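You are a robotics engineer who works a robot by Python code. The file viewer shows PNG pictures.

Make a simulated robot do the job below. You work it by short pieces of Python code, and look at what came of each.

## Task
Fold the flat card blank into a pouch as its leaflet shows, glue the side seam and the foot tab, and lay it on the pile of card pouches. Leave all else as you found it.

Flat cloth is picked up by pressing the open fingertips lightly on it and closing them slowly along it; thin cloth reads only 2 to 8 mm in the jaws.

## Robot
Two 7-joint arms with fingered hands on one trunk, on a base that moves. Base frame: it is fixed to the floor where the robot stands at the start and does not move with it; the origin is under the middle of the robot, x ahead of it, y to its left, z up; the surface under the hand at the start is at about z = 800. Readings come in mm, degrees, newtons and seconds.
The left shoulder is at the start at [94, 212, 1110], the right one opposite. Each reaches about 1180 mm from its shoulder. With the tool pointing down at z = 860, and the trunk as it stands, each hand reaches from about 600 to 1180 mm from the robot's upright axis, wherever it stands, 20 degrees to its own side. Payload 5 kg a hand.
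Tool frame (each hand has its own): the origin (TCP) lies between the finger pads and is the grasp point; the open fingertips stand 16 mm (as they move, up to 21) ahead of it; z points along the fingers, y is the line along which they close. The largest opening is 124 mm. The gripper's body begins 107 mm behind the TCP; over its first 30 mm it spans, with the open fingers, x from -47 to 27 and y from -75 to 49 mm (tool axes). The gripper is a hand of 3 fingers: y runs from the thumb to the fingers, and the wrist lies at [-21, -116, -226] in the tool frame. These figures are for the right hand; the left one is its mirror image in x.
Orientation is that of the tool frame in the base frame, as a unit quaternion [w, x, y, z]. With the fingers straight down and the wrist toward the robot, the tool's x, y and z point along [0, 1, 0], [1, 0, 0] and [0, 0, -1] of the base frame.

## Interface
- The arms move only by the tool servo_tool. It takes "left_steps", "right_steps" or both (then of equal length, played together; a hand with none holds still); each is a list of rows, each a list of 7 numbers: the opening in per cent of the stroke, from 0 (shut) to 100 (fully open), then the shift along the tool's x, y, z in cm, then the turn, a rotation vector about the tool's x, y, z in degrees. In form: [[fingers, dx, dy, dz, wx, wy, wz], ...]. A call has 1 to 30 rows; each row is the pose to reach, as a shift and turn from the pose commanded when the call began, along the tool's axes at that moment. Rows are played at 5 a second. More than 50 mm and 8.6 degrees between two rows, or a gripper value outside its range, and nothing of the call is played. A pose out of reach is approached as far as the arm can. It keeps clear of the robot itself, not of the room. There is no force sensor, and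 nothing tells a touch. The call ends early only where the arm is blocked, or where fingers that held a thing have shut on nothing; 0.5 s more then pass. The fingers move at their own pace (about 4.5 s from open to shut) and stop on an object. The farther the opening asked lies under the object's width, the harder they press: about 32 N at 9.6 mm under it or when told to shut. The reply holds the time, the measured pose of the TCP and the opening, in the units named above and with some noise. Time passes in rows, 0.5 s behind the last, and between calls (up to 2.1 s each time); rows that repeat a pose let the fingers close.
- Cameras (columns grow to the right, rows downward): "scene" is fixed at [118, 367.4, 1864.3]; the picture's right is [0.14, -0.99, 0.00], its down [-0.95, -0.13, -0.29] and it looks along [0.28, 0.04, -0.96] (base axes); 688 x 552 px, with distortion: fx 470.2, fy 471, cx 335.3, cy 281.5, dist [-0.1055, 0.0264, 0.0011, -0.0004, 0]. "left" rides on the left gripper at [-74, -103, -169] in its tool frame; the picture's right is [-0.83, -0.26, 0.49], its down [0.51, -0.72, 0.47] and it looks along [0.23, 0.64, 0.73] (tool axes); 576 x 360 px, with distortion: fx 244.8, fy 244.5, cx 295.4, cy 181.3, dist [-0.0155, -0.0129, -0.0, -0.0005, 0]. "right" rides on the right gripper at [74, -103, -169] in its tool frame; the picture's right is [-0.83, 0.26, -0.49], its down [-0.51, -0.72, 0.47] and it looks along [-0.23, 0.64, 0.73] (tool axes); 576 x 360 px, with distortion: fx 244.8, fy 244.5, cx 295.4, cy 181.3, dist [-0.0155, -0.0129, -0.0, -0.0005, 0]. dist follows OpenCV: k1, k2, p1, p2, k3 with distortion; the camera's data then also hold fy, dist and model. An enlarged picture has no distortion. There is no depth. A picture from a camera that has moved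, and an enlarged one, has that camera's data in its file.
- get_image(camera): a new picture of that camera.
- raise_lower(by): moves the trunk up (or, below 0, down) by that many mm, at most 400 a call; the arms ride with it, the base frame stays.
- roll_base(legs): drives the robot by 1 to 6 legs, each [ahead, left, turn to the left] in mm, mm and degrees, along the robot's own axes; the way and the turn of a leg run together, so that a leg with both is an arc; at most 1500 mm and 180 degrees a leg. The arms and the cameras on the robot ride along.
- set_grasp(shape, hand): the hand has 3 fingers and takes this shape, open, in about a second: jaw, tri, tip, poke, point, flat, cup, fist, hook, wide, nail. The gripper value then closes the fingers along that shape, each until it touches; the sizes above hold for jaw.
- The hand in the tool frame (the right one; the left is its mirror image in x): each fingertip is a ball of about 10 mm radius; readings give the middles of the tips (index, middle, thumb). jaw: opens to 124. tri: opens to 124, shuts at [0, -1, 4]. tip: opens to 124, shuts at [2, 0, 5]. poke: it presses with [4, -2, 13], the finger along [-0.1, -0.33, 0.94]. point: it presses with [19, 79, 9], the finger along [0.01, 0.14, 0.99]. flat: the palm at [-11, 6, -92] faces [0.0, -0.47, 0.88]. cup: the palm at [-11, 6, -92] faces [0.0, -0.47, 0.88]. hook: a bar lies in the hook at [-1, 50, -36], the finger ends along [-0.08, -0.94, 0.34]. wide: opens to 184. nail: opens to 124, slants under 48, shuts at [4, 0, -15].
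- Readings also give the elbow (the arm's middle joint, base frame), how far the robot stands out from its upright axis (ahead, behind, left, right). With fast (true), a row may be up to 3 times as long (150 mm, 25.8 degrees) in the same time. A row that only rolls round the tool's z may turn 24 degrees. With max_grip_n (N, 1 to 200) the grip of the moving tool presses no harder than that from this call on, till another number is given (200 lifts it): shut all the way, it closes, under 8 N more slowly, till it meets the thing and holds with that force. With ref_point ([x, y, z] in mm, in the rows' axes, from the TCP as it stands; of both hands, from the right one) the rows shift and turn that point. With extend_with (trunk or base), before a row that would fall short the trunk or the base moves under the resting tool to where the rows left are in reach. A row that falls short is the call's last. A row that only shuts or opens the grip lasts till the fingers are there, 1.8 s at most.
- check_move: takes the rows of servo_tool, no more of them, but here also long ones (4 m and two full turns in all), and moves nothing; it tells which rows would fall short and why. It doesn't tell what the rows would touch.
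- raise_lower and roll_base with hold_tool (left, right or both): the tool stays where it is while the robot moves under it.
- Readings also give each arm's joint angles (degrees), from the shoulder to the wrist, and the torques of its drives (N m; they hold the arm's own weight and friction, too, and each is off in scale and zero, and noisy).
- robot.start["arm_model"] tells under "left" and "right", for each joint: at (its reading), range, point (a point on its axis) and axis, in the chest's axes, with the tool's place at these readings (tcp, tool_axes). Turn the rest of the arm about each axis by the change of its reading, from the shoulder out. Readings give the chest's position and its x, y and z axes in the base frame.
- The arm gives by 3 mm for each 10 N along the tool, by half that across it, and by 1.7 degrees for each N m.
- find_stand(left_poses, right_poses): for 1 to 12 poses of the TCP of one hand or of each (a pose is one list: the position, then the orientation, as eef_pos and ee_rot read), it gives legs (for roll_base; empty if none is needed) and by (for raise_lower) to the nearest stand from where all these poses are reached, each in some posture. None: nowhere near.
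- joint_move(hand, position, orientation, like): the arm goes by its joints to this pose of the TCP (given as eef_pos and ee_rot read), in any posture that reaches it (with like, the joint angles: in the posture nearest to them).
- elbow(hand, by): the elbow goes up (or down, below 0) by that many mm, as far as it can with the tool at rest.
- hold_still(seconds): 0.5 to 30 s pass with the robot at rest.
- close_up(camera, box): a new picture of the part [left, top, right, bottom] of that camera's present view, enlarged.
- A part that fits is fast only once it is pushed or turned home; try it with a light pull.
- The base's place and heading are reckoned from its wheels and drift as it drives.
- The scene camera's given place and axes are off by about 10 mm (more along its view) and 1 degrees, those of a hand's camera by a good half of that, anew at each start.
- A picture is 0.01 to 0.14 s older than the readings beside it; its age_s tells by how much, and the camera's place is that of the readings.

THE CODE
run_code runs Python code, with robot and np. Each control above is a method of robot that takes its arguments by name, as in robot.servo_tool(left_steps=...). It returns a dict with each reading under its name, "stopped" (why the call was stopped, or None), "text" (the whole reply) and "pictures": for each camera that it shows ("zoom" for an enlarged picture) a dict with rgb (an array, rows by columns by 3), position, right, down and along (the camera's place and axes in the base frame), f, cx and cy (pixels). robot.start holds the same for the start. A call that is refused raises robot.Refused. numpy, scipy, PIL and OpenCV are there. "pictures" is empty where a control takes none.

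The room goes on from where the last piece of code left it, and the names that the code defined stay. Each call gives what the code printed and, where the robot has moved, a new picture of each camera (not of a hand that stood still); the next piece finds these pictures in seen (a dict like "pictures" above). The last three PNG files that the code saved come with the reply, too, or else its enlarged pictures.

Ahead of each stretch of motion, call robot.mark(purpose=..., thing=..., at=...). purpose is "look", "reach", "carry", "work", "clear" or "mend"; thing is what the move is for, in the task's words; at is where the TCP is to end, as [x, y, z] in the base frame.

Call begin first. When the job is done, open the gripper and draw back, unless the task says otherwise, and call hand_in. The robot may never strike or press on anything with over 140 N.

Request:
begin()

```text
The code runs in /workdir/runs/start0.
clock: 0.0
left_eef_pos: [491.9, 509.4, 922.0]
left_ee_rot: [0.0, 0.707, 0.707, -0.001]
left_finger_gap: 123.4
left_shape: jaw
left_fingertips: [[-8.4, 70.9, 4.0], [16.3, 70.3, 5.6], [-0.2, -71.3, 1.6]]
left_joint angles: [19.5, 55.3, 46.2, 133.8, 67.5, -96.0, 15.9]
left_joint torques: [8.7, 28.77, 12.0, 5.16, -0.06, 1.21, 0.18]
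left_elbow: [53.0, 619.5, 860.1]
right_eef_pos: [851.1, 10.4, 916.1]
right_ee_rot: [0.0, 0.707, 0.707, 0.0]
right_finger_gap: 123.9
right_shape: jaw
right_fingertips: [[9.1, 70.7, 4.1], [-16.6, 71.7, 4.9], [-0.2, -71.6, 1.7]]
right_joint angles: [90.0, 8.2, -34.6, 95.2, 17.3, -105.3, 36.4]
right_joint torques: [47.12, -7.53, 13.43, 11.2, -0.69, 0.94, 0.58]
right_elbow: [503.1, -257.8, 860.1]
trunk travel left (down, up): [-300.0, 264.0]
robot x, y, heading: [-0.2, 1.5, -0.2]
stands out: [948.0, 294.0, 707.0, 342.0]
chest position: [77.4, 0.4, 1121.6]
chest axes: [[0.8192, 0.0, -0.5735], [0.0, 1.0, 0.0], [0.5735, 0.0, 0.8192]]
at 0 s; pictures: scene, right, left
```

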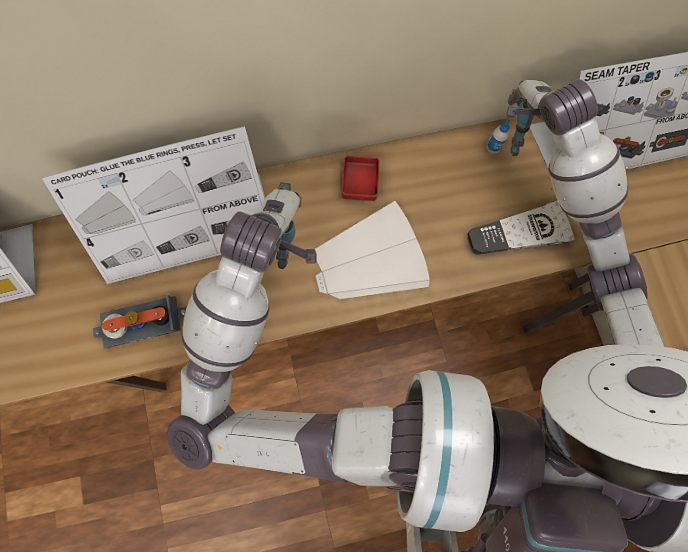

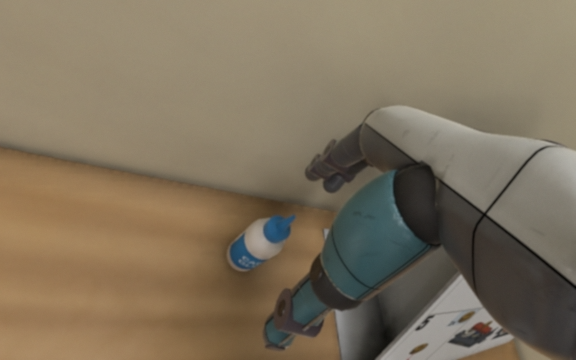

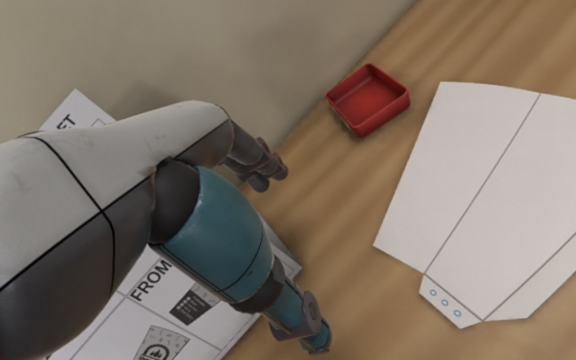

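```python
from PIL import Image
def save(p,n):
    Image.fromarray(p['rgb']).save(n)
r=robot.close_up(camera='scene',box=[35,115,275,295]); save(r['pictures']['zoom'],'a.png'); print(r['text'])
r=robot.close_up(camera='scene',box=[295,180,455,310]); save(r['pictures']['zoom'],'b.png')
r=robot.close_up(camera='scene',box=[440,100,620,270]); save(r['pictures']['zoom'],'c.png')
print({k:(v if k!='rgb' else v.shape) for k,v in r['pictures']['zoom'].items()})
print(robot.start.keys()); print(robot.start['arm_model'])
```

```text
2.68 times; it has an f, cx and cy of its own
{'position': array([ 118. ,  367.4, 1864.3]), 'right': array([ 0.1353, -0.9908,  0.    ]), 'down': array([-0.9495, -0.1297, -0.2857]), 'along': array([ 0.2831,  0.0387, -0.9583]), 'f': 1430.4, 'cx': -273.9, 'cy': 583.0, 'age_s': 0.033, 'rgb': (548, 688, 3)}
dict_keys(['stopped', 'text', 'clock', 'left_eef_pos', 'left_ee_rot', 'left_finger_gap', 'left_shape', 'left_fingertips', 'left_joint angles', 'left_joint torques', 'left_elbow', 'right_eef_pos', 'right_ee_rot', 'right_finger_gap', 'right_shape', 'right_fingertips', 'right_joint angles', 'right_joint torques', 'right_elbow', 'trunk travel left (down, up)', 'robot x, y, heading', 'stands out', 'chest position', 'chest axes', 'pictures', 'arm_model'])
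{'left': {'at': [19.48, 55.26, 46.2, 133.8, 67.53, -95.99, 15.88], 'range': [[-66.0, 170.0], [-23.0, 147.0], [-147.0, 147.0], [2.0, 144.0], [-164.0, 164.0], [-115.0, 115.0], [-172.0, 172.0]], 'point': [[20.0, 127.9, 0.0], [20.0, 211.7, 0.0], [47.3, 329.7, -77.1], [127.2, 619.6, -228.7], [171.3, 612.7, -89.8], [230.3, 531.0, 193.0], [282.6, 531.0, 176.0]], 'axis': [[0.0, -1.0, 0.0], [0.9428, 0.0, 0.3335], [-0.19, -0.8217, 0.5373], [0.8701, -0.3945, -0.2956], [-0.1967, 0.2719, -0.942], [-0.085, -0.9619, -0.2599], [-0.9509, 0.0005, 0.3094]], 'slides': [False, False, False, False, False, False, False], 'tcp': [454.5, 509.6, 74.6], 'tool_axes': [[0.0004, 1.0, -0.0002], [0.8194, -0.0002, 0.5732], [0.5732, -0.0004, -0.8194]]}, 'right': {'at': [90.03, 8.19, -34.59, 95.25, 17.3, -105.27, 36.41], 'range': [[-66.0, 170.0], [-23.0, 147.0], [-147.0, 147.0], [2.0, 144.0], [-164.0, 164.0], [-115.0, 115.0], [-172.0, 172.0]], 'point': [[20.0, -128.0, 0.0], [20.0, -211.7, 0.0], [162.1, -232.2, 0.1], [496.4, -259.7, 29.8], [530.6, -182.0, 148.3], [527.5, -10.1, 394.5], [579.8, -10.1, 377.5]], 'axis': [[0.0, -1.0, 0.0], [0.0004, 0.0, -1.0], [0.9898, -0.1424, 0.0004], [-0.1175, -0.8148, 0.5677], [-0.0103, 0.5726, 0.8197], [0.1831, -0.8048, 0.5645], [0.9511, -0.0003, -0.309]], 'slides': [False, False, False, False, False, False, False], 'tcp': [751.7, 11.2, 276.2], 'tool_axes': [[0.0003, 1.0, -0.0001], [0.8191, -0.0002, 0.5736], [0.5736, -0.0002, -0.8191]]}}
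at 0 s; pictures: a.png, b.png, c.png
```

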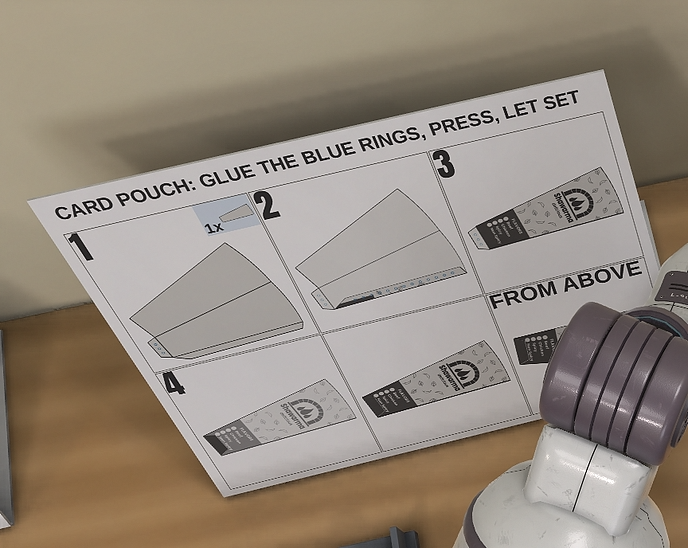

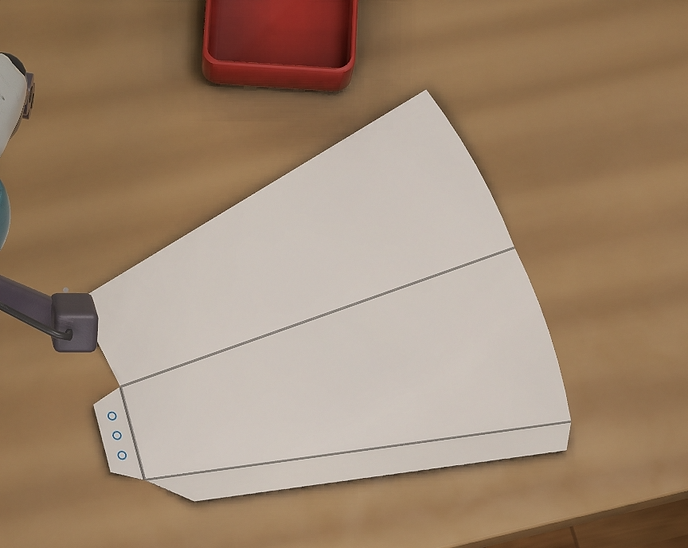

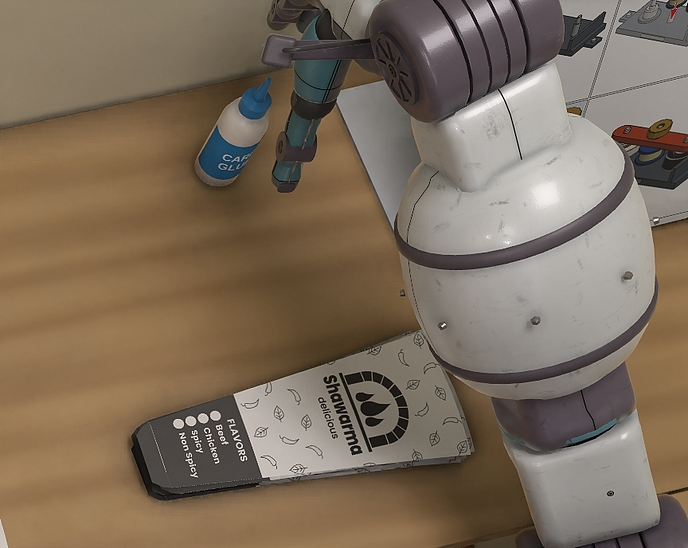

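```python
r=robot.close_up(camera='scene',box=[65,165,205,245]); save(r['pictures']['zoom'],'a.png'); print(r['text'])
r=robot.close_up(camera='scene',box=[170,145,260,215]); save(r['pictures']['zoom'],'b.png')
r=robot.close_up(camera='scene',box=[90,205,240,285]); save(r['pictures']['zoom'],'c.png')
```

```text
4.58 times; it has an f, cx and cy of its own
at 0 s; pictures: a.png, b.png, c.png
```

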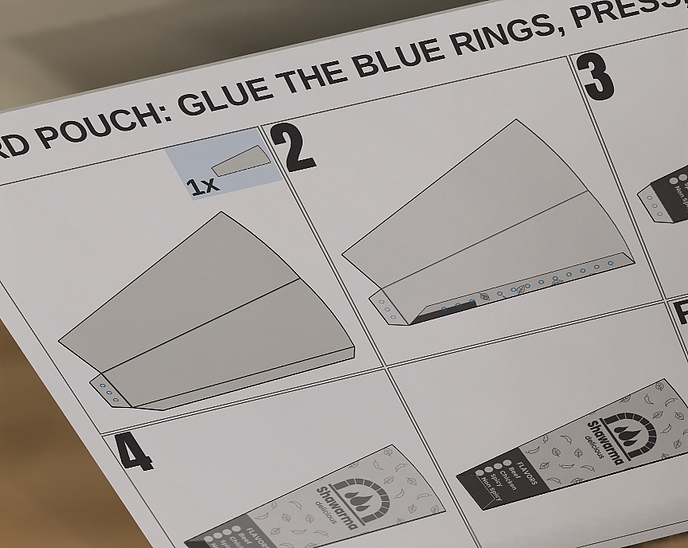

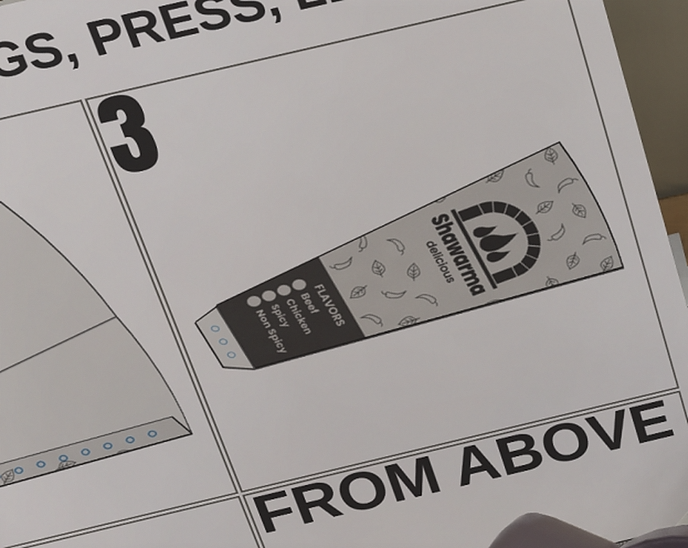

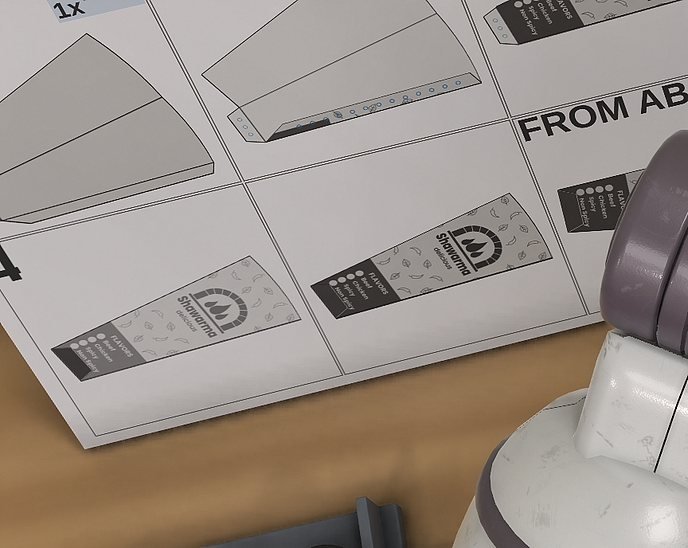

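```python
r=robot.close_up(camera='scene',box=[125,165,205,225]); save(r['pictures']['zoom'],'a.png'); print(r['text'])
r=robot.close_up(camera='right',box=[200,190,330,290]); save(r['pictures']['zoom'],'b.png')
r=robot.close_up(camera='scene',box=[465,105,535,170]); save(r['pictures']['zoom'],'c.png')
```

```text
8.14 times; it has an f, cx and cy of its own
at 0 s; pictures: a.png, b.png, c.png
```

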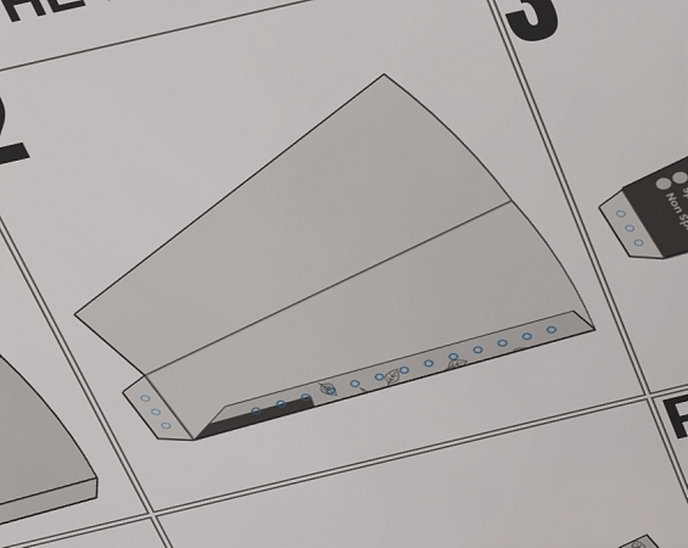

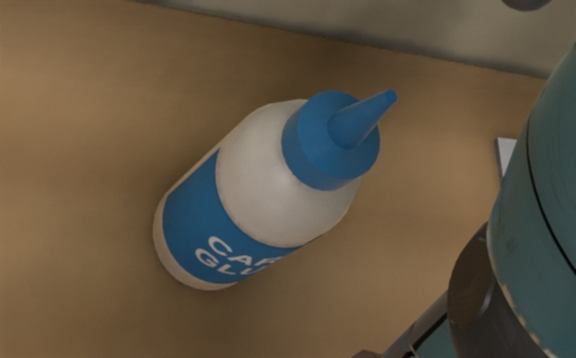

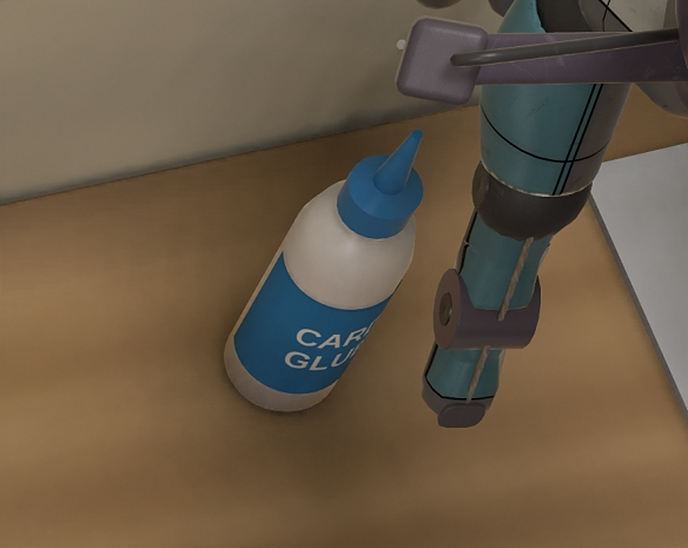

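```python
import cv2
from scipy.spatial.transform import Rotation as Rot
np.set_printoptions(precision=1,suppress=True,linewidth=150)
def ray(p,u,v):
    if 'dist' in p and p['dist'] is not None:
        K=np.array([[p['f'],0,p['cx']],[0,p.get('fy',p['f']),p['cy']],[0,0,1]])
        x,y=cv2.undistortPoints(np.array([[[u,v]]],float),K,np.array(p['dist'],float))[0,0]
    else:
        x,y=(u-p['cx'])/p['f'],(v-p['cy'])/p.get('fy',p['f'])
    d=x*np.array(p['right'])+y*np.array(p['down'])+np.array(p['along'])
    return np.array(p['position'],float),d/np.linalg.norm(d)
def onz(p,u,v,z):
    o,d=ray(p,u,v); return o+d*(z-o[2])/d[2]
def proj(p,P):
    P=np.array(P,float)-np.array(p['position'])
    x,y,z=P@np.array(p['right']),P@np.array(p['down']),P@np.array(p['along'])
    x,y=x/z,y/z
    if 'dist' in p and p['dist'] is not None:
        k1,k2,p1,p2,k3=p['dist']; r2=x*x+y*y; s=1+k1*r2+k2*r2*r2+k3*r2**3
        x,y=x*s+2*p1*x*y+p2*(r2+2*x*x),y*s+p1*(r2+2*y*y)+2*p2*x*y
    return np.array([p['cx']+p['f']*x,p['cy']+p.get('fy',p['f'])*y])
def tri(rays):
    A=np.zeros((3,3));b=np.zeros(3)
    for o,d in rays:
        M=np.eye(3)-np.outer(d,d);A+=M;b+=M@o
    P=np.linalg.solve(A,b)
    return P,[np.linalg.norm(np.cross(P-o,d)) for o,d in rays]
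def zoom(cam,box,n=None):
    p=robot.close_up(camera=cam,box=[int(b) for b in box])['pictures']['zoom']
    if n: save(p,n)
    return p
S0=robot.start['pictures']
print({k:(v if k!='rgb' else v.shape) for k,v in S0['left'].items()})
zs=zoom('scene',[300,190,445,306],'a.png')
zl=zoom('left',[350,210,576,351],'b.png')
zl2=zoom('left',[350,50,576,191],'c.png')
for u,v in [(0,405),(300,335),(570,270),(0,230),(300,162),(500,122)]:
    print(onz(S0['scene'],u,v,800))
```

```text
{'position': array([ 389.2,  436.8, 1091.4]), 'right': array([-0.3, -0.8, -0.5]), 'down': array([-0.7,  0.5, -0.5]), 'along': array([ 0.6,  0.2, -0.7]), 'f': 244.8, 'cx': 295.4, 'cy': 181.3, 'fy': 244.5, 'dist': array([-0., -0., -0., -0.,  0.]), 'model': 'radial', 'age_s': 0.043, 'rgb': (360, 576, 3)}
[  33.8 1137.8  800. ]
[295.2 473.1 800. ]
[ 539.4 -154.2  800. ]
[ 453.4 1286.2  800. ]
[738.1 543.9 800. ]
[938.4  29.7 800. ]
at 0 s; pictures: a.png, b.png, c.png
```

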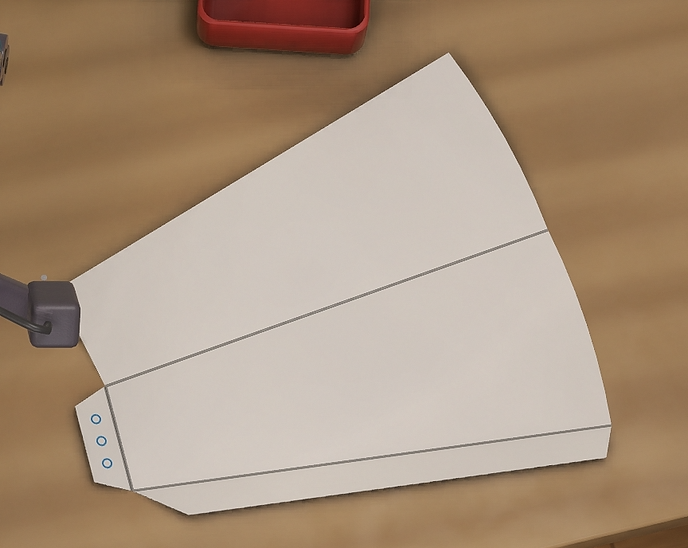

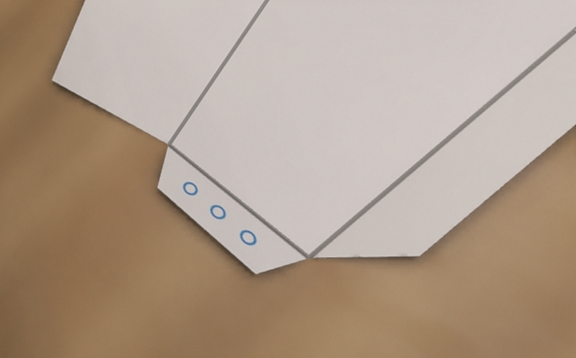

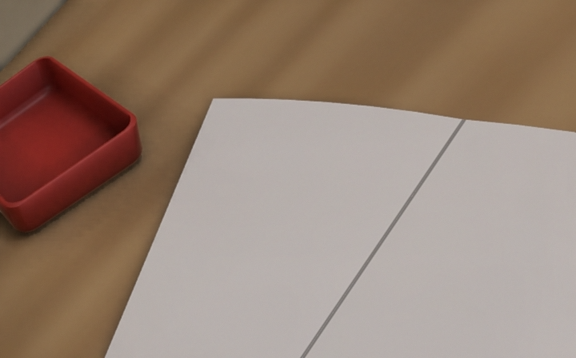

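```python
pts={'A(main crease foot)':((106,386),(zl,169,145)),
'B(seam crease foot)':((132,490),(zl,310,258)),
'tab1':((75.5,407),(zl,158,187)),
'tab2':((94,482),(zl,256,274)),
'flap foot':((189,515),(zl,420,255.5)),
'ring1':((95.8,419),(zl,190,188.5)),'ring2':((101.3,441),(zl,218,212)),'ring3':((107,463.3),(zl,248,237.5)),
'far foot':((68,283),(zl,52,80)),
'far top':((449,53),(zl2,213,98.5)),
'C(main crease top)':((548.5,230.5),(zl2,464,120)),
}
for k,(a,b) in pts.items():
    P,e=tri([ray(zs,*a),ray(*b)])
    print(k,P,np.round(e,1),onz(zs,*a,800),onz(*b,800))
print('D',onz(zs,611,425.5,800),'flap top',onz(zs,606.5,458,800))
print('edge',onz(zs,688,516,800),onz(zs,560,546,800))
zb1=zoom('scene',[465,105,535,170]); zb2=zoom('right',[200,190,330,290])
print(tri([ray(zb1,417,133),ray(zb2,391,95)]))
```

```text
A(main crease foot) [427.4 436.3 885.4] [2.5 2.5] [452.8 444.5 800. ] [445.3 433.3 800. ]
B(seam crease foot) [389.3 418.3 848.3] [3.4 3.4] [400.4 423.8 800. ] [391.3 411.1 800. ]
tab1 [420.8 448.5 866.6] [4.2 4.2] [439.6 458.2 800. ] [431.9 446.8 800. ]
tab2 [390.4 435.9 848.5] [4.1 4.1] [402.  443.3 800. ] [392.3 431.1 800. ]
flap foot [381.3 390.8 845.9] [2.4 2.4] [391.5 393.9 800. ] [381.6 379.9 800. ]
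ring1 [416.7 439.  865.8] [3.6 3.6] [434.7 447.1 800. ] [426.8 435.4 800. ]
ring2 [408.6 435.3 858.1] [3.7 3.7] [423.6 442.7 800. ] [415.3 430.8 800. ]
ring3 [399.7 431.4 851.9] [3.7 3.7] [412.5 438.2 800. ] [403.8 426.2 800. ]
far foot [718.1 529.  199.6] [5.4 5.4] [505.2 471.9 800. ] [494.9 466.4 800. ]
far top [642.6 289.2 827.1] [5.6 5.6] [661.3 290.6 800. ] [662.2 271.4 800. ]
C(main crease top) [552.8 231.8 824.7] [4.2 4.2] [567.5 229.4 800. ] [562.8 213.  800. ]
D [466.5 189.1 800. ] flap top [449.2 190.  800. ]
edge [424.7 147.4 800. ] [400.7 209.3 800. ]
(array([811.3,  57.8, 984.1]), [np.float64(10.007083517401837), np.float64(10.00708351740182)])
at 0 s; pictures: 014_zoom.png, 015_zoom.png
```

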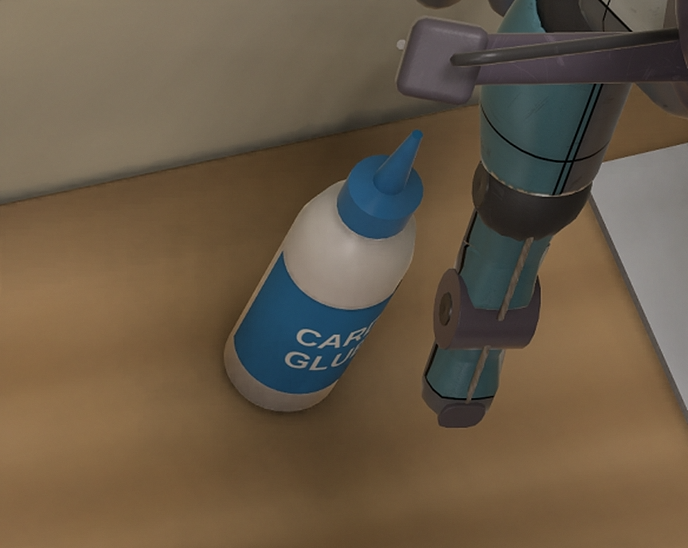

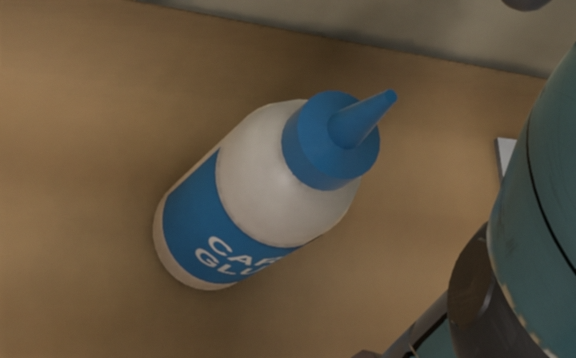

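```python
def T_of(r,h):
    q=r[h+'_ee_rot']; R=Rot.from_quat([q[1],q[2],q[3],q[0]]).as_matrix()
    return np.array(r[h+'_eef_pos'],float),R
from PIL import ImageDraw
def mark_pts(p,Ps,n,rad=None,col='red'):
    im=Image.fromarray(p['rgb']).copy(); d=ImageDraw.Draw(im)
    for P in Ps:
        u,v=proj(p,P); d.line([u-4,v,u+4,v],fill=col); d.line([u,v-4,u,v+4],fill=col)
        if rad:
            w=np.array(P)-p['position']; w/=np.linalg.norm(w); a=np.cross(w,[0.3,0.5,0.8]);a/=np.linalg.norm(a);b=np.cross(w,a)
            d.line([tuple(proj(p,P+rad*(a*np.cos(t)+b*np.sin(t)))) for t in np.linspace(0,2*np.pi,40)],fill=col)
    im.save(n)
st=robot.start
P,R=T_of(st,'left'); tipsL=[P+R@np.array(t) for t in st['left_fingertips']]
z1=zoom('left',[220,130,316,200]); mark_pts(z1,tipsL,'a.png',10)
P,R=T_of(st,'right'); tipsR=[P+R@np.array(t) for t in st['right_fingertips']]
z2=zoom('right',[240,285,350,358]); mark_pts(z2,tipsR,'b.png',10)
zp=zoom('scene',[460,180,585,280],'c.png')
```

```text
at 0 s; pictures: a.png, b.png, c.png
```

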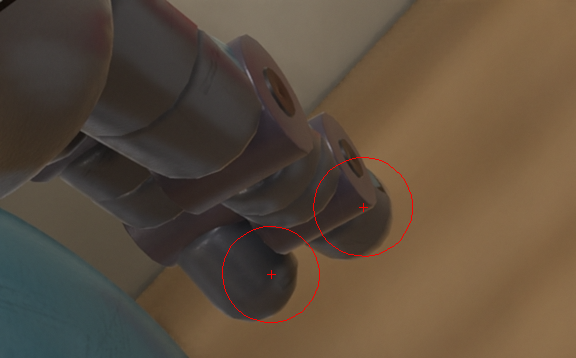

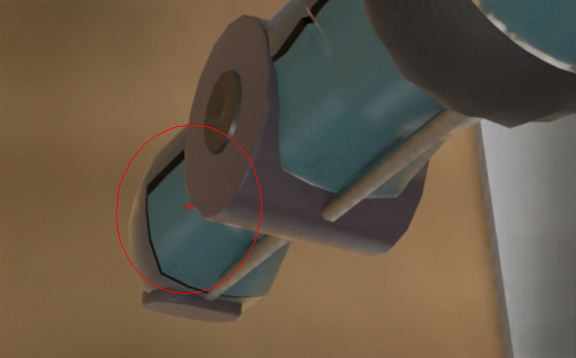

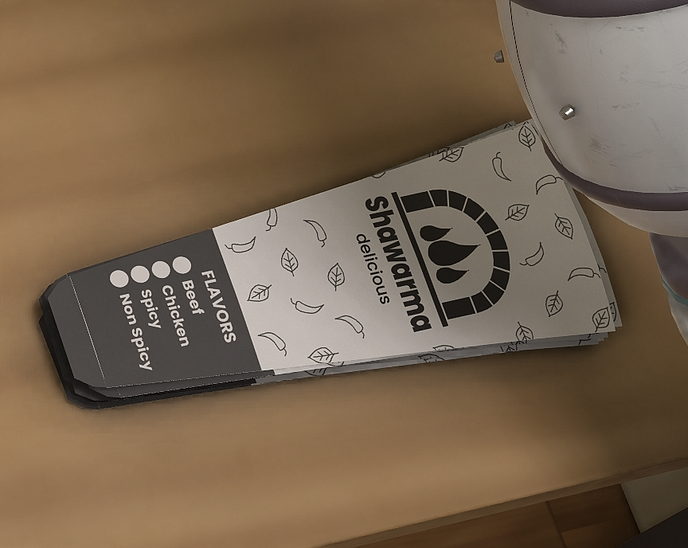

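```python
from scipy.optimize import least_squares
AM=robot.start['arm_model']
def fk(h,q,cp,ca):
    m=AM[h]; R=np.eye(3); t=np.zeros(3); pts=[]
    for i in range(7):
        p=np.array(m['point'][i]); a=np.array(m['axis'][i]); a=a/np.linalg.norm(a)
        pts.append(R@p+t)
        Ri=Rot.from_rotvec(a*np.radians(q[i]-m['at'][i])).as_matrix()
        t=t+R@(p-Ri@p); R=R@Ri
    C=np.array(ca).T; cp=np.array(cp)
    return cp+C@(R@np.array(m['tcp'])+t), C@R@np.array(m['tool_axes']).T, [cp+C@p for p in pts]
for h in ['left','right']:
    P,R,pts=fk(h,st[h+'_joint angles'],st['chest position'],st['chest axes']); print(P,R); print(np.array(pts))
    P,R=T_of(st,h); print([R.T@(p-P) for p in pts[-2:]], R.T@np.array(st['chest axes']).T@np.array(AM[h]['axis'][6])*100)
allp=[]
for h in ['left','right']:
    allp+=fk(h,st[h+'_joint angles'],st['chest position'],st['chest axes'])[2]
    allp.append(S0[h]['position'])
za=zoom('scene',[470,65,600,169]); mark_pts(za,allp+tipsR,'a.png',10)
zb=zoom('scene',[205,175,335,279]); mark_pts(zb,allp+tipsL,'b.png',10)
zc=zoom('right',[0,0,576,360],'c.png')
```

```text
[492.6 510.2 922.4] [[-0.  1. -0.]
 [ 1.  0.  0.]
 [ 0. -0. -1.]]
[[  93.8  128.3 1110.1]
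 [  93.8  212.1 1110.1]
 [  72.   330.2 1031.4]
 [  50.6  620.2  861.6]
 [ 166.4  613.2  950.1]
 [ 376.8  531.3 1147.9]
 [ 409.9  531.4 1104. ]]
[array([  21.6, -115.4, -225.8]), array([  21.7,  -82.3, -181.9])] [ -0.1 -60.3 -79.8]
[851.6  11.3 915.9] [[ 0.  1. -0.]
 [ 1. -0. -0.]
 [-0. -0. -1.]]
[[  93.8 -127.6 1110.1]
 [  93.8 -211.3 1110.1]
 [ 210.2 -231.8 1028.7]
 [ 501.  -259.4  861.1]
 [ 597.1 -181.7  938.4]
 [ 736.1   -9.8 1141.6]
 [ 769.1   -9.8 1097.7]]
[array([ -20.2, -115. , -225.5]), array([ -20.2,  -82. , -181.6])] [-0.  60.2 79.9]
at 0 s; pictures: a.png, b.png, c.png
```

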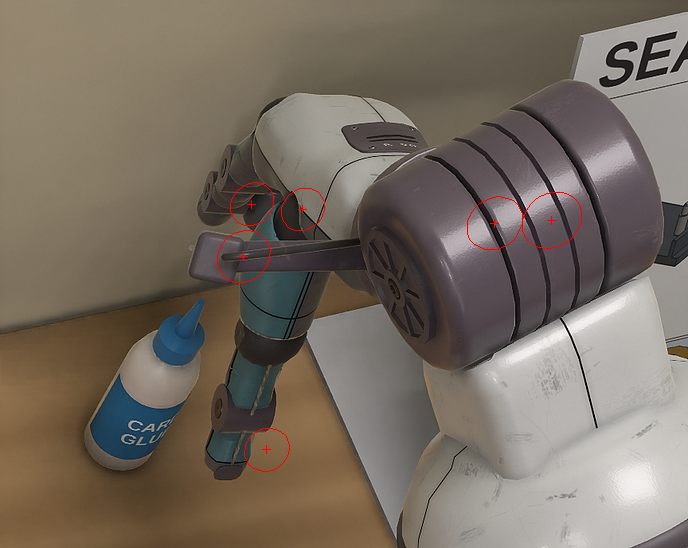

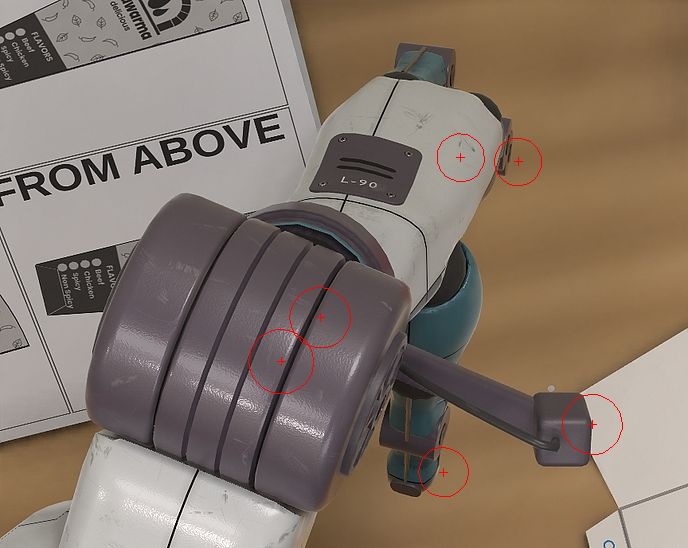

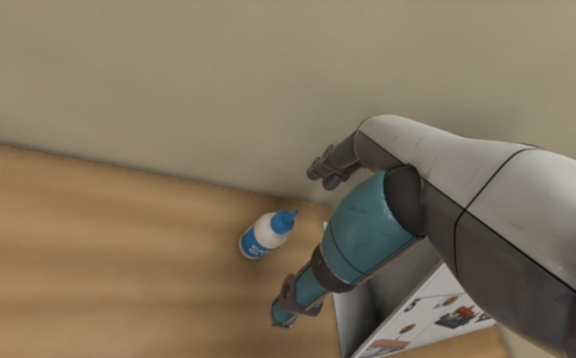

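```python
CAL={'scene':np.zeros(6),'left':np.zeros(6),'right':np.zeros(6)}
def cal(p,cam,c=None):
    c=CAL[cam] if c is None else c
    M=np.array([p['right'],p['down'],p['along']]).T
    M2=M@Rot.from_rotvec(np.radians(c[3:])).as_matrix()
    q=dict(p); q['position']=np.array(p['position'])+M@c[:3]; q['right'],q['down'],q['along']=M2.T
    return q
obs=[(za,(227,452),tipsR[2]),(zb,(413,470),tipsL[2])]
pairs=[(pts_k[0],pts_k[1]) for pts_k in [((106,386),(zl,169,145)),((132,490),(zl,310,258)),((548.5,230.5),(zl2,464,120))]]
def res(c):
    out=[]
    for p,uv,P in obs:
        o,d=ray(cal(p,'scene',c),*uv); out+=list(np.cross(P-o,d)/1.5)
    for a,b in pairs:
        out+=list((onz(cal(zs,'scene',c),*a,800)-onz(*b,800))[:2]/7)
    return out+list(c[:3]/8)+list(c[3:]/0.7)
s=least_squares(res,np.zeros(6)); CAL['scene']=s.x; print(np.round(s.x,2).tolist(),s.fun)
sc=cal(S0['scene'],'scene'); zsc=cal(zs,'scene'); zpc=cal(zp,'scene'); zac=cal(za,'scene')
e1,e2=onz(sc,0,405,800),onz(zpc,688,458,800); print(e1,e2,onz(zsc,688,516,800))
eu=(e1-e2)/np.linalg.norm(e1-e2); ev=np.array([eu[1],-eu[0],0]); v0=e2@ev; print(np.degrees(np.arctan2(ev[1],ev[0])),v0)
def tb(P): return np.array([P@ev-v0,P@eu,P[2]])
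for k,(p,u,v,z) in {'A':(zsc,106,386,800),'B':(zsc,132,490,800),'C':(zsc,548.5,230.5,800),'D':(zsc,611,425.5,800),'E':(zsc,449,53,809),'flap1':(zsc,189,515,801),'flap2':(zsc,606.5,458,801),'tab1':(zsc,75.5,407,801),'tab2':(zsc,94,482,801),'edge':(zsc,688,516,800),
 'tray1':(zsc,200,45,800),'tray2':(zsc,362,53,800),'pile1':(zpc,38,305,800),'pile2':(zpc,72,408,800),'pile3':(zpc,606,345,800),'pile4':(zpc,528,122,810),'bottle base':(zac,117,440,800),'leaf2 base':(zac,305,320,800),'leaf2 base b':(zac,395,530,800),
 'leaf1 c':(sc,112,283,800),'leaf1 d':(sc,220,256,800),'leaf1 base':(cal(zb,'scene'),318,105,800),'wall':(zac,0,332,800),'wall2':(sc,0,230,800),'taper':(sc,180,330,800),'taper2':(sc,172,297,800)}.items():
    P=onz(p,u,v,z); print(k,P,tb(P))
print(tri([ray(cal(zb1,'scene'),417,133),ray(zb2,391,95)]))
print(tri([ray(zac,305,320),ray(zb2,495,139)]))
print(onz(zb2,215,228,800))
```

```text
[2.0, 0.41, -7.03, -0.08, 0.63, 0.09] [ 0.2  0.3  0.  -0.   0.4  0.1  1.1 -0.4  1.3 -0.2  0.7  0.   0.3  0.1 -0.9 -0.1  0.9  0.1]
[  35.2 1124.2  800. ] [ 560.  -218.2  800. ] [423.9 130.9 800. ]
21.35215270222828 442.11103174423295
A [452.7 430.2 800. ] [136.2 235.8 800. ]
B [400.1 409.6 800. ] [ 79.6 235.8 800. ]
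C [568.1 213.1 800. ] [164.5  -8.4 800. ]
D [466.2 172.8 800. ] [ 55.   -8.8 800. ]
E [657.9 275.  809. ] [270.8  16.6 809. ]
flap1 [390.8 379.5 801. ] [ 60.  211.2 801. ]
flap2 [448.4 174.  801. ] [ 38.9  -1.2 801. ]
tab1 [439.2 443.9 801. ] [128.6 253.5 801. ]
tab2 [401.4 429.1 801. ] [ 88.  253.5 801. ]
edge [423.9 130.9 800. ] [  0.4 -32.5 800. ]
tray1 [649.1 406.9 800. ] [310.6 142.6 800. ]
tray2 [656.2 320.5 800. ] [285.7  59.5 800. ]
pile1 [596.  88. 800.] [ 145.  -135.1  800. ]
pile2 [546.1  69.5 800. ] [  91.8 -134.1  800. ]
pile3 [ 612.  -180.8  800. ] [  62.  -391.3  800. ]
pile4 [ 718.8 -140.   810. ] [ 176.4 -392.1  810. ]
bottle base [857.4  28.3 800. ] [ 366.8 -285.8  800. ]
leaf2 base [948.6 -73.4 800. ] [ 414.6 -413.7  800. ]
leaf2 base b [ 822.3 -123.2  800. ] [ 278.9 -414.1  800. ]
leaf1 c [356.6 930.4 800. ] [228.8 736.7 800. ]
leaf1 d [458.7 681.4 800. ] [233.2 467.6 800. ]
leaf1 base [635.8 603.  800. ] [369.6 330.1 800. ]
wall [917.3  95.3 800. ] [ 446.9 -245.3  800. ]
wall2 [ 454.5 1269.2  800. ] [ 443.3 1016.6  800. ]
taper [267.7 738.4 800. ] [ 76.1 590.2 800. ]
taper2 [342.6 775.  800. ] [159.2 597.1 800. ]
(array([855.6,  27.4, 925.4]), [np.float64(1.6710158558866308), np.float64(1.6710158558865587)])
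(array([945.4, -71.7, 802.9]), [np.float64(0.7507322634946456), np.float64(0.7507322634946517)])
[858.7  23.9 800. ]
at 0 s; pictures: none, as the robot has not moved
```

```python
def Rz(a): return Rot.from_euler('z',a,degrees=True).as_matrix()
def Ry(a): return Rot.from_euler('y',a,degrees=True).as_matrix()
def Rx(a): return Rot.from_euler('x',a,degrees=True).as_matrix()
def Rax(ax,a): return Rot.from_rotvec(np.array(ax,float)/np.linalg.norm(ax)*np.radians(a)).as_matrix()
DOWN=np.array([[0,1,0],[1,0,0],[0,0,-1.]]).T
SIDE=np.array([[0,0,1],[0,-1,0],[1,0,0.]]).T   # x up, y right, z ahead
def ik(h,P,R,cp,ca,q0,ez=870):
    rg=np.array(AM[h]['range'])
    def f(q):
        p,r,pts=fk(h,q,cp,ca)
        return np.r_[p-P,Rot.from_matrix(r@R.T).as_rotvec()*400,(pts[3][2]-ez)*0.03]
    s=least_squares(f,np.clip(q0,rg[:,0]+1,rg[:,1]-1),bounds=(rg[:,0],rg[:,1]))
    return s.x,np.linalg.norm(s.fun[:6]),fk(h,s.x,cp,ca)[2][3]
cp=np.array([-720+77.4,20,1121.6]); ca=st['chest axes']
q=np.array(st['right_joint angles'])
Rg=Rz(-17)@Ry(15)@Rz(27)@SIDE
print('right')
seq=[('flap',[75,70,815],Rz(6)@DOWN),('holdmouth',[90,0,815],Rz(70)@Ry(-40)@DOWN),('bottle',[365,-286,850],Rg),('lift',[150,-150,950],Rz(0)@Ry(5)@Rz(27)@SIDE)]
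for n,P,R in seq:
    q,e,el=ik('right',np.array(P),R,cp,ca,q); print(n,q,round(e,1),el)
for sgn in (1,-1):
    q2=q.copy()
    for a in (45,90,135,180):
        q2,e,el=ik('right',np.array([75,20,900]),Rz(20)@Rx(sgn*a)@Rz(27)@SIDE,cp,ca,q2); print(sgn*a,q2,round(e,1),el)
    q2,e,el=ik('right',np.array([110,245,880]),Rz(20)@Rx(sgn*a)@Rz(27)@SIDE,cp,ca,q2); print(sgn*a,q2,round(e,1),el)
print('left'); q=np.array(st['left_joint angles'])
for n,P,R in [('hold',[115,190,815],Rz(-50)@Ry(-30)@DOWN),('big',[200,90,815],Rz(-18)@DOWN),('tab',[108,230,815],Rz(-90)@DOWN)]:
    q,e,el=ik('left',np.array(P),R,cp,ca,q); print(n,q,round(e,1),el)
for nm,(u,v),uu in [('leaf1 top right',(246,125),330),('leaf1 top left',(43,177),737),('leaf2 top left',(578,71),-414)]:
    o,d=ray(sc,u,v); t=(uu-o@eu)/(d@eu); print(nm,tb(o+t*d))
```

```text
right
flap [ 91.1  19.4 -55.3 102.1  28.9 -93.7  51.9] 0.0 [-232.2 -323.1  870. ]
holdmouth [ 82.7  40.7 -51.8  93.  115.  -37.  -57. ] 0.0 [-329.3 -482.1  870. ]
bottle [ 86.5  29.  -48.1  73.  164.   60.  -20.3] 0.0 [-273.6 -400.6  860.8]
lift [ 80.3  44.5 -55.5 116.3 162.3  70.9 -16.1] 0.0 [-354.5 -505.8  870. ]
45 [ 85.8  39.5 -74.7 119.2 159.2  62.4  35.8] 0.0 [-317.1 -469.1  870. ]
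90 [100.5  40.4 -90.6 120.1 164.   60.4  90. ] 2.8 [-273.7 -474.6  949.4]
135 [ 97.   41.2 -84.3 121.  164.   52.  130.4] 0.5 [-285.9 -479.8  933. ]
180 [ 84.6  40.5 -68.7 121.2 160.4  43.3 166.9] 0.0 [-324.3 -476.8  870. ]
180 [ 93.7  14.2 -80.3 100.6 155.3  52.4 171.9] 0.0 [-219.3 -274.8  870. ]
-45 [ 83.9  42.  -71.8 118.8 143.2  57.4 -45.1] 0.0 [-334.  -486.8  870. ]
-90 [ 83.3  42.5 -69.2 119.6 141.7  49.4 -89.6] 0.0 [-337.2 -489.9  870. ]
-135 [  83.6   41.8  -68.   120.6  148.7   43.1 -139.8] 0.0 [-333.1 -485.9  870. ]
-180 [ 105.    43.   -92.6  121.1  153.9   49.9 -172. ] 0.2 [-275.  -491.9  980.9]
-180 [ 107.5   14.6  -96.   100.6  157.1   58.2 -172. ] 0.1 [-177.3 -278.1  964.8]
left
hold [ 74.8  48.1 -38.2  98.7  85.9 -40.  -27.4] 0.0 [-389.2  572.8  870. ]
big [ 89.8  20.9 -40.3  84.2  37.  -80.8  19. ] 0.0 [-238.5  380.7  870. ]
tab [  86.8   27.9  -25.6   76.5   78.  -101.2  -61.1] 0.0 [-268.1  442.1  870. ]
leaf1 top right [ 409.6  330.  1038.8]
leaf1 top left [ 364.8  737.  1083.2]
leaf2 top left [ 381.6 -414.  1050.6]
at 0 s; pictures: none, as the robot has not moved
```

```python
LAST=dict(robot.start)
def upd(r):
    global LAST
    LAST=r
    if r['stopped']: print('STOPPED:',r['stopped'])
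    return r
RT=np.array([ev,eu,[0,0,1]]).T; OT=ev*v0     # table frame -> base
def tobase(P): return OT+RT@np.array(P,float)
th=np.arctan2(ev[1],ev[0]); D=tobase([-720,20,0])[:2]
leg=np.linalg.solve(np.array([[np.sin(th),-(1-np.cos(th))],[1-np.cos(th),np.sin(th)]])/th,D); print(leg)
robot.mark(purpose='reach',thing='card blank',at=tobase([131,30,960]).round().tolist())
r=upd(robot.servo_tool(right_steps=[[100,0,0,-2,0,0,0],[100,0,-1,-4.5,0,0,0]]))
P1=r['pictures']; R1=r
r=upd(robot.roll_base(legs=[[float(leg[0]),float(leg[1]),float(np.degrees(th))]],hold_tool='left'))
print(r['text'])
```

```text
[-278.4  -32. ]
clock: 3.2
left_eef_pos: [492.8, 511.6, 921.3]
left_ee_rot: [-0.001, 0.706, 0.709, -0.003]
left_finger_gap: 123.6
left_shape: jaw
left_fingertips: [[-8.4, 70.9, 4.0], [16.3, 70.3, 5.6], [-0.2, -71.3, 1.6]]
left_joint angles: [36.8, 72.8, 14.6, 123.5, 69.2, -79.1, 23.3]
left_joint torques: [16.97, 30.65, 16.32, 4.27, -0.21, 1.24, 0.13]
left_elbow: [-7.8, 668.1, 980.2]
right_eef_pos: [764.7, 83.8, 960.7]
right_ee_rot: [0.001, 0.671, 0.742, 0.0]
right_finger_gap: 123.9
right_shape: jaw
right_fingertips: [[9.1, 70.7, 4.1], [-16.6, 71.7, 4.9], [-0.2, -71.6, 1.7]]
right_joint angles: [97.0, 12.6, -40.5, 96.2, 26.3, -106.7, 43.0]
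right_joint torques: [46.19, -5.34, 17.67, 9.89, -0.85, 1.08, 0.09]
right_elbow: [474.8, -251.4, 915.6]
trunk travel left (down, up): [-300.0, 263.0]
robot x, y, heading: [-73.2, -12.2, 5.7]
stands out: [939.0, 293.0, 762.0, 379.0]
chest position: [3.5, -3.4, 1122.1]
chest axes: [[0.8151, 0.0819, -0.5735], [-0.1001, 0.995, -0.0001], [0.5707, 0.0575, 0.8192]]
cut short: leg 1
at 3 s; pictures: scene, right
```

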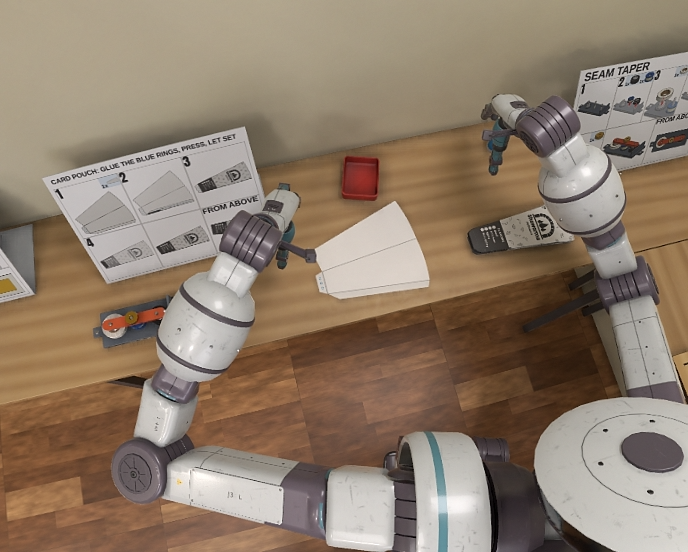

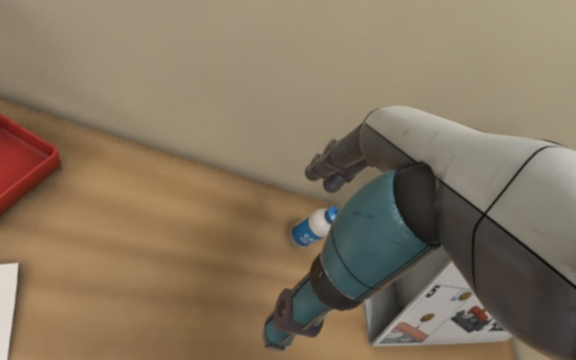

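```python
print({k:v for k,v in r.items() if k not in robot.start})
print(R1['text'])
z=zoom('scene',[430,330,688,552],'a.png')
z=zoom('scene',[520,220,688,400],'b.png')
sc=cal(seen['scene'],'scene')
for u,v in [(643,250),(680,350),(688,240)]: print(onz(sc,u,v,800),tb(onz(sc,u,v,800)))
for u,v in [(527,330),(600,335),(625,395),(490,440)]: print(onz(sc,u,v,0),tb(onz(sc,u,v,0)))
```

```text
{'cut short': 'leg 1'}
clock: 0.9
left_eef_pos: [491.7, 509.3, 922.0]
left_ee_rot: [0.0, 0.707, 0.707, -0.001]
left_finger_gap: 123.4
left_shape: jaw
left_fingertips: [[-8.4, 70.9, 4.0], [16.3, 70.3, 5.6], [-0.2, -71.3, 1.6]]
left_joint angles: [19.4, 55.2, 46.2, 133.8, 67.5, -96.0, 15.8]
left_joint torques: [8.68, 28.96, 11.81, 5.44, -0.15, 1.26, 0.19]
left_elbow: [50.9, 617.4, 858.4]
right_eef_pos: [842.0, 11.6, 961.1]
right_ee_rot: [0.001, 0.707, 0.707, 0.0]
right_finger_gap: 123.9
right_shape: jaw
right_fingertips: [[9.1, 70.7, 4.1], [-16.6, 71.7, 4.9], [-0.2, -71.6, 1.7]]
right_joint angles: [97.0, 12.7, -40.6, 96.3, 26.3, -106.7, 43.1]
right_joint torques: [45.17, -2.46, 17.67, 10.82, -0.55, 0.88, 0.51]
right_elbow: [524.5, -294.0, 914.8]
right joints allow a turn about the tool's z of: [140.0, -200.0]
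trunk travel left (down, up): [-300.0, 264.0]
robot x, y, heading: [-0.3, 1.5, -0.2]
stands out: [938.0, 294.0, 707.0, 380.0]
chest position: [77.1, 0.3, 1122.1]
chest axes: [[0.8195, 0.0001, -0.573], [-0.0001, 1.0, 0.0], [0.573, 0.0, 0.8195]]
[ 621.4 -373.7  800. ] [   0.6 -574.3  800. ]
[ 373.3 -455.8  800. ] [-260.4 -560.4  800. ]
[ 668.6 -504.1  800. ] [  -2.9 -712.9  800. ]
[ 568.2 -390.9    0. ] [ -55.2 -570.9    0. ]
[ 586.4 -707.6    0. ] [-153.6 -872.6    0. ]
[ 350.5 -812.     0. ] [-411.3 -883.9    0. ]
[ 116.4 -257.2    0. ] [-427.3 -281.9    0. ]
at 3 s; pictures: a.png, b.png
```

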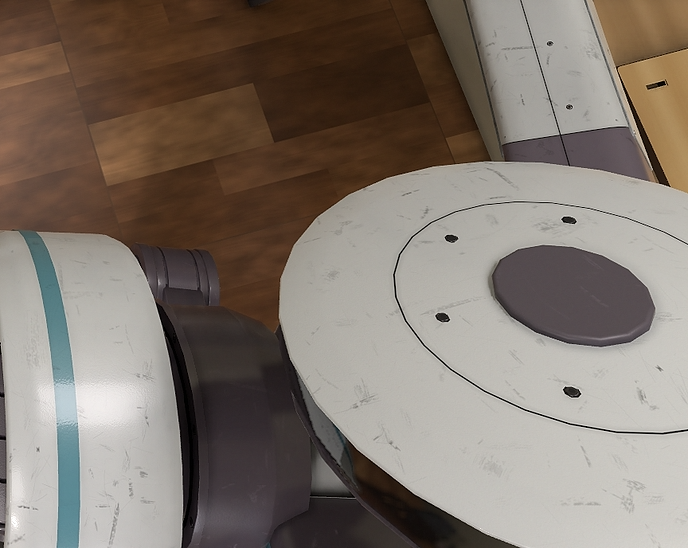

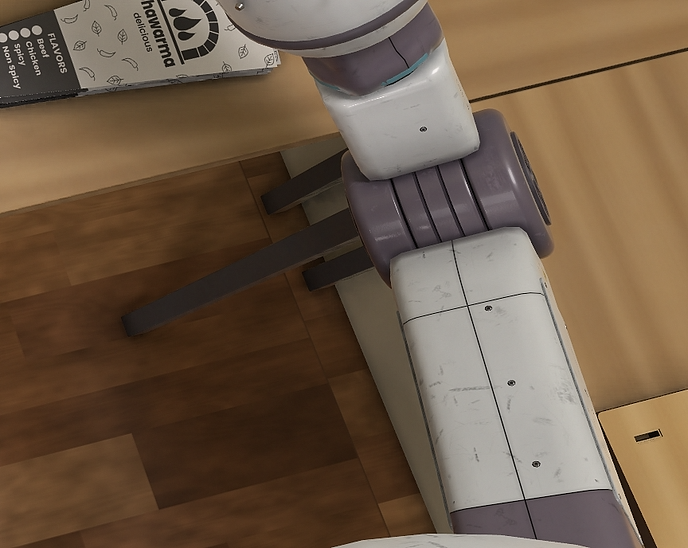

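```python
x,y,hd=LAST['robot x, y, heading']
dth=th-np.radians(hd); D=(Rz(-hd)@(tobase([-720,90,0])-[x,y,0]))[:2]
leg=np.linalg.solve(np.array([[np.sin(dth),-(1-np.cos(dth))],[1-np.cos(dth),np.sin(dth)]])/dth,D); print(leg)
robot.mark(purpose='reach',thing='card blank',at=tobase([123,102,960]).round().tolist())
r=upd(robot.roll_base(legs=[[float(leg[0]),float(leg[1]),float(np.degrees(dth))]]))
print(r['text']); print(tobase([-720,90,0]))
```

```text
[-214.2   46.2]
clock: 5.6
left_eef_pos: [111.2, 637.3, 921.5]
left_ee_rot: [0.0, 0.601, 0.799, -0.002]
left_finger_gap: 123.6
left_shape: jaw
left_fingertips: [[-8.4, 70.9, 4.0], [16.1, 72.6, 5.7], [-0.2, -71.3, 1.6]]
left_joint angles: [36.8, 72.8, 14.7, 123.5, 69.2, -79.1, 23.2]
left_joint torques: [17.76, 31.55, 15.87, 4.14, -0.12, 1.19, 0.21]
left_elbow: [-415.4, 652.9, 980.4]
right_eef_pos: [487.1, 300.2, 960.0]
right_ee_rot: [0.0, 0.562, 0.827, 0.0]
right_finger_gap: 123.9
right_shape: jaw
right_fingertips: [[9.1, 70.7, 4.1], [-16.6, 71.7, 4.9], [-0.2, -71.6, 1.7]]
right_joint angles: [97.0, 12.6, -40.5, 96.2, 26.3, -106.7, 43.0]
right_joint torques: [46.88, -4.4, 18.67, 11.53, -0.8, 0.71, 0.08]
right_elbow: [301.1, -98.5, 914.5]
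trunk travel left (down, up): [-300.0, 263.0]
robot x, y, heading: [-292.9, -18.4, 21.5]
stands out: [939.0, 293.0, 762.0, 380.0]
chest position: [-220.1, 9.3, 1121.3]
chest axes: [[0.7619, 0.3009, -0.5735], [-0.3672, 0.9301, 0.0002], [0.5335, 0.2105, 0.8192]]
[-291.6  -17.4    0. ]
at 6 s; pictures: scene, right, left
```

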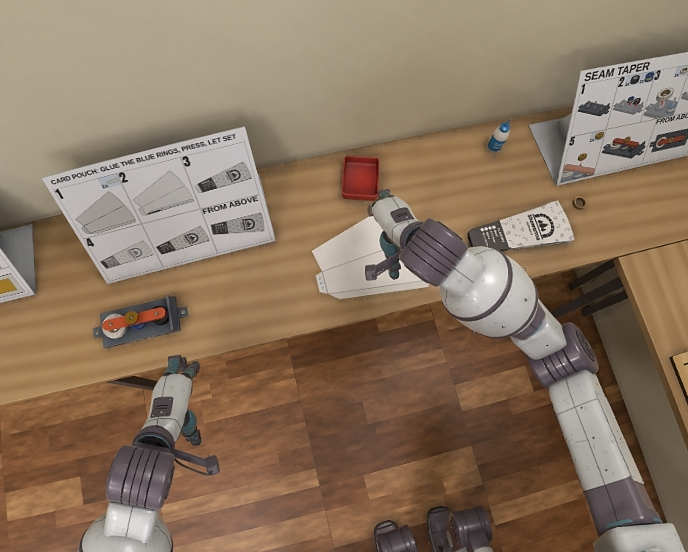

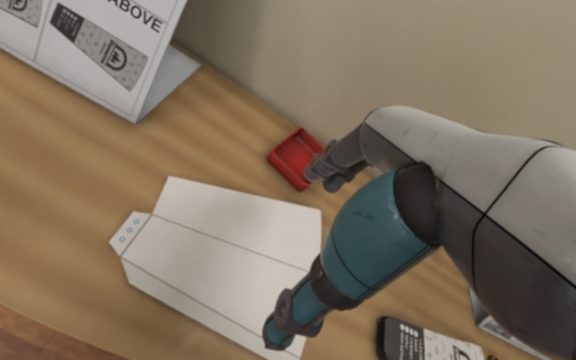

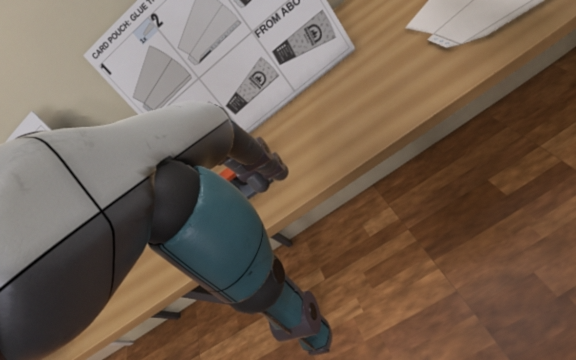

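```python
R2=LAST; P2=dict(seen)
r2a=zoom('right',[70,170,260,295],'a.png')
l2a=zoom('left',[395,0,491,60],'b.png')
r2b=zoom('right',[200,200,456,360],'c.png')
```

```text
at 6 s; pictures: a.png, b.png, c.png
```

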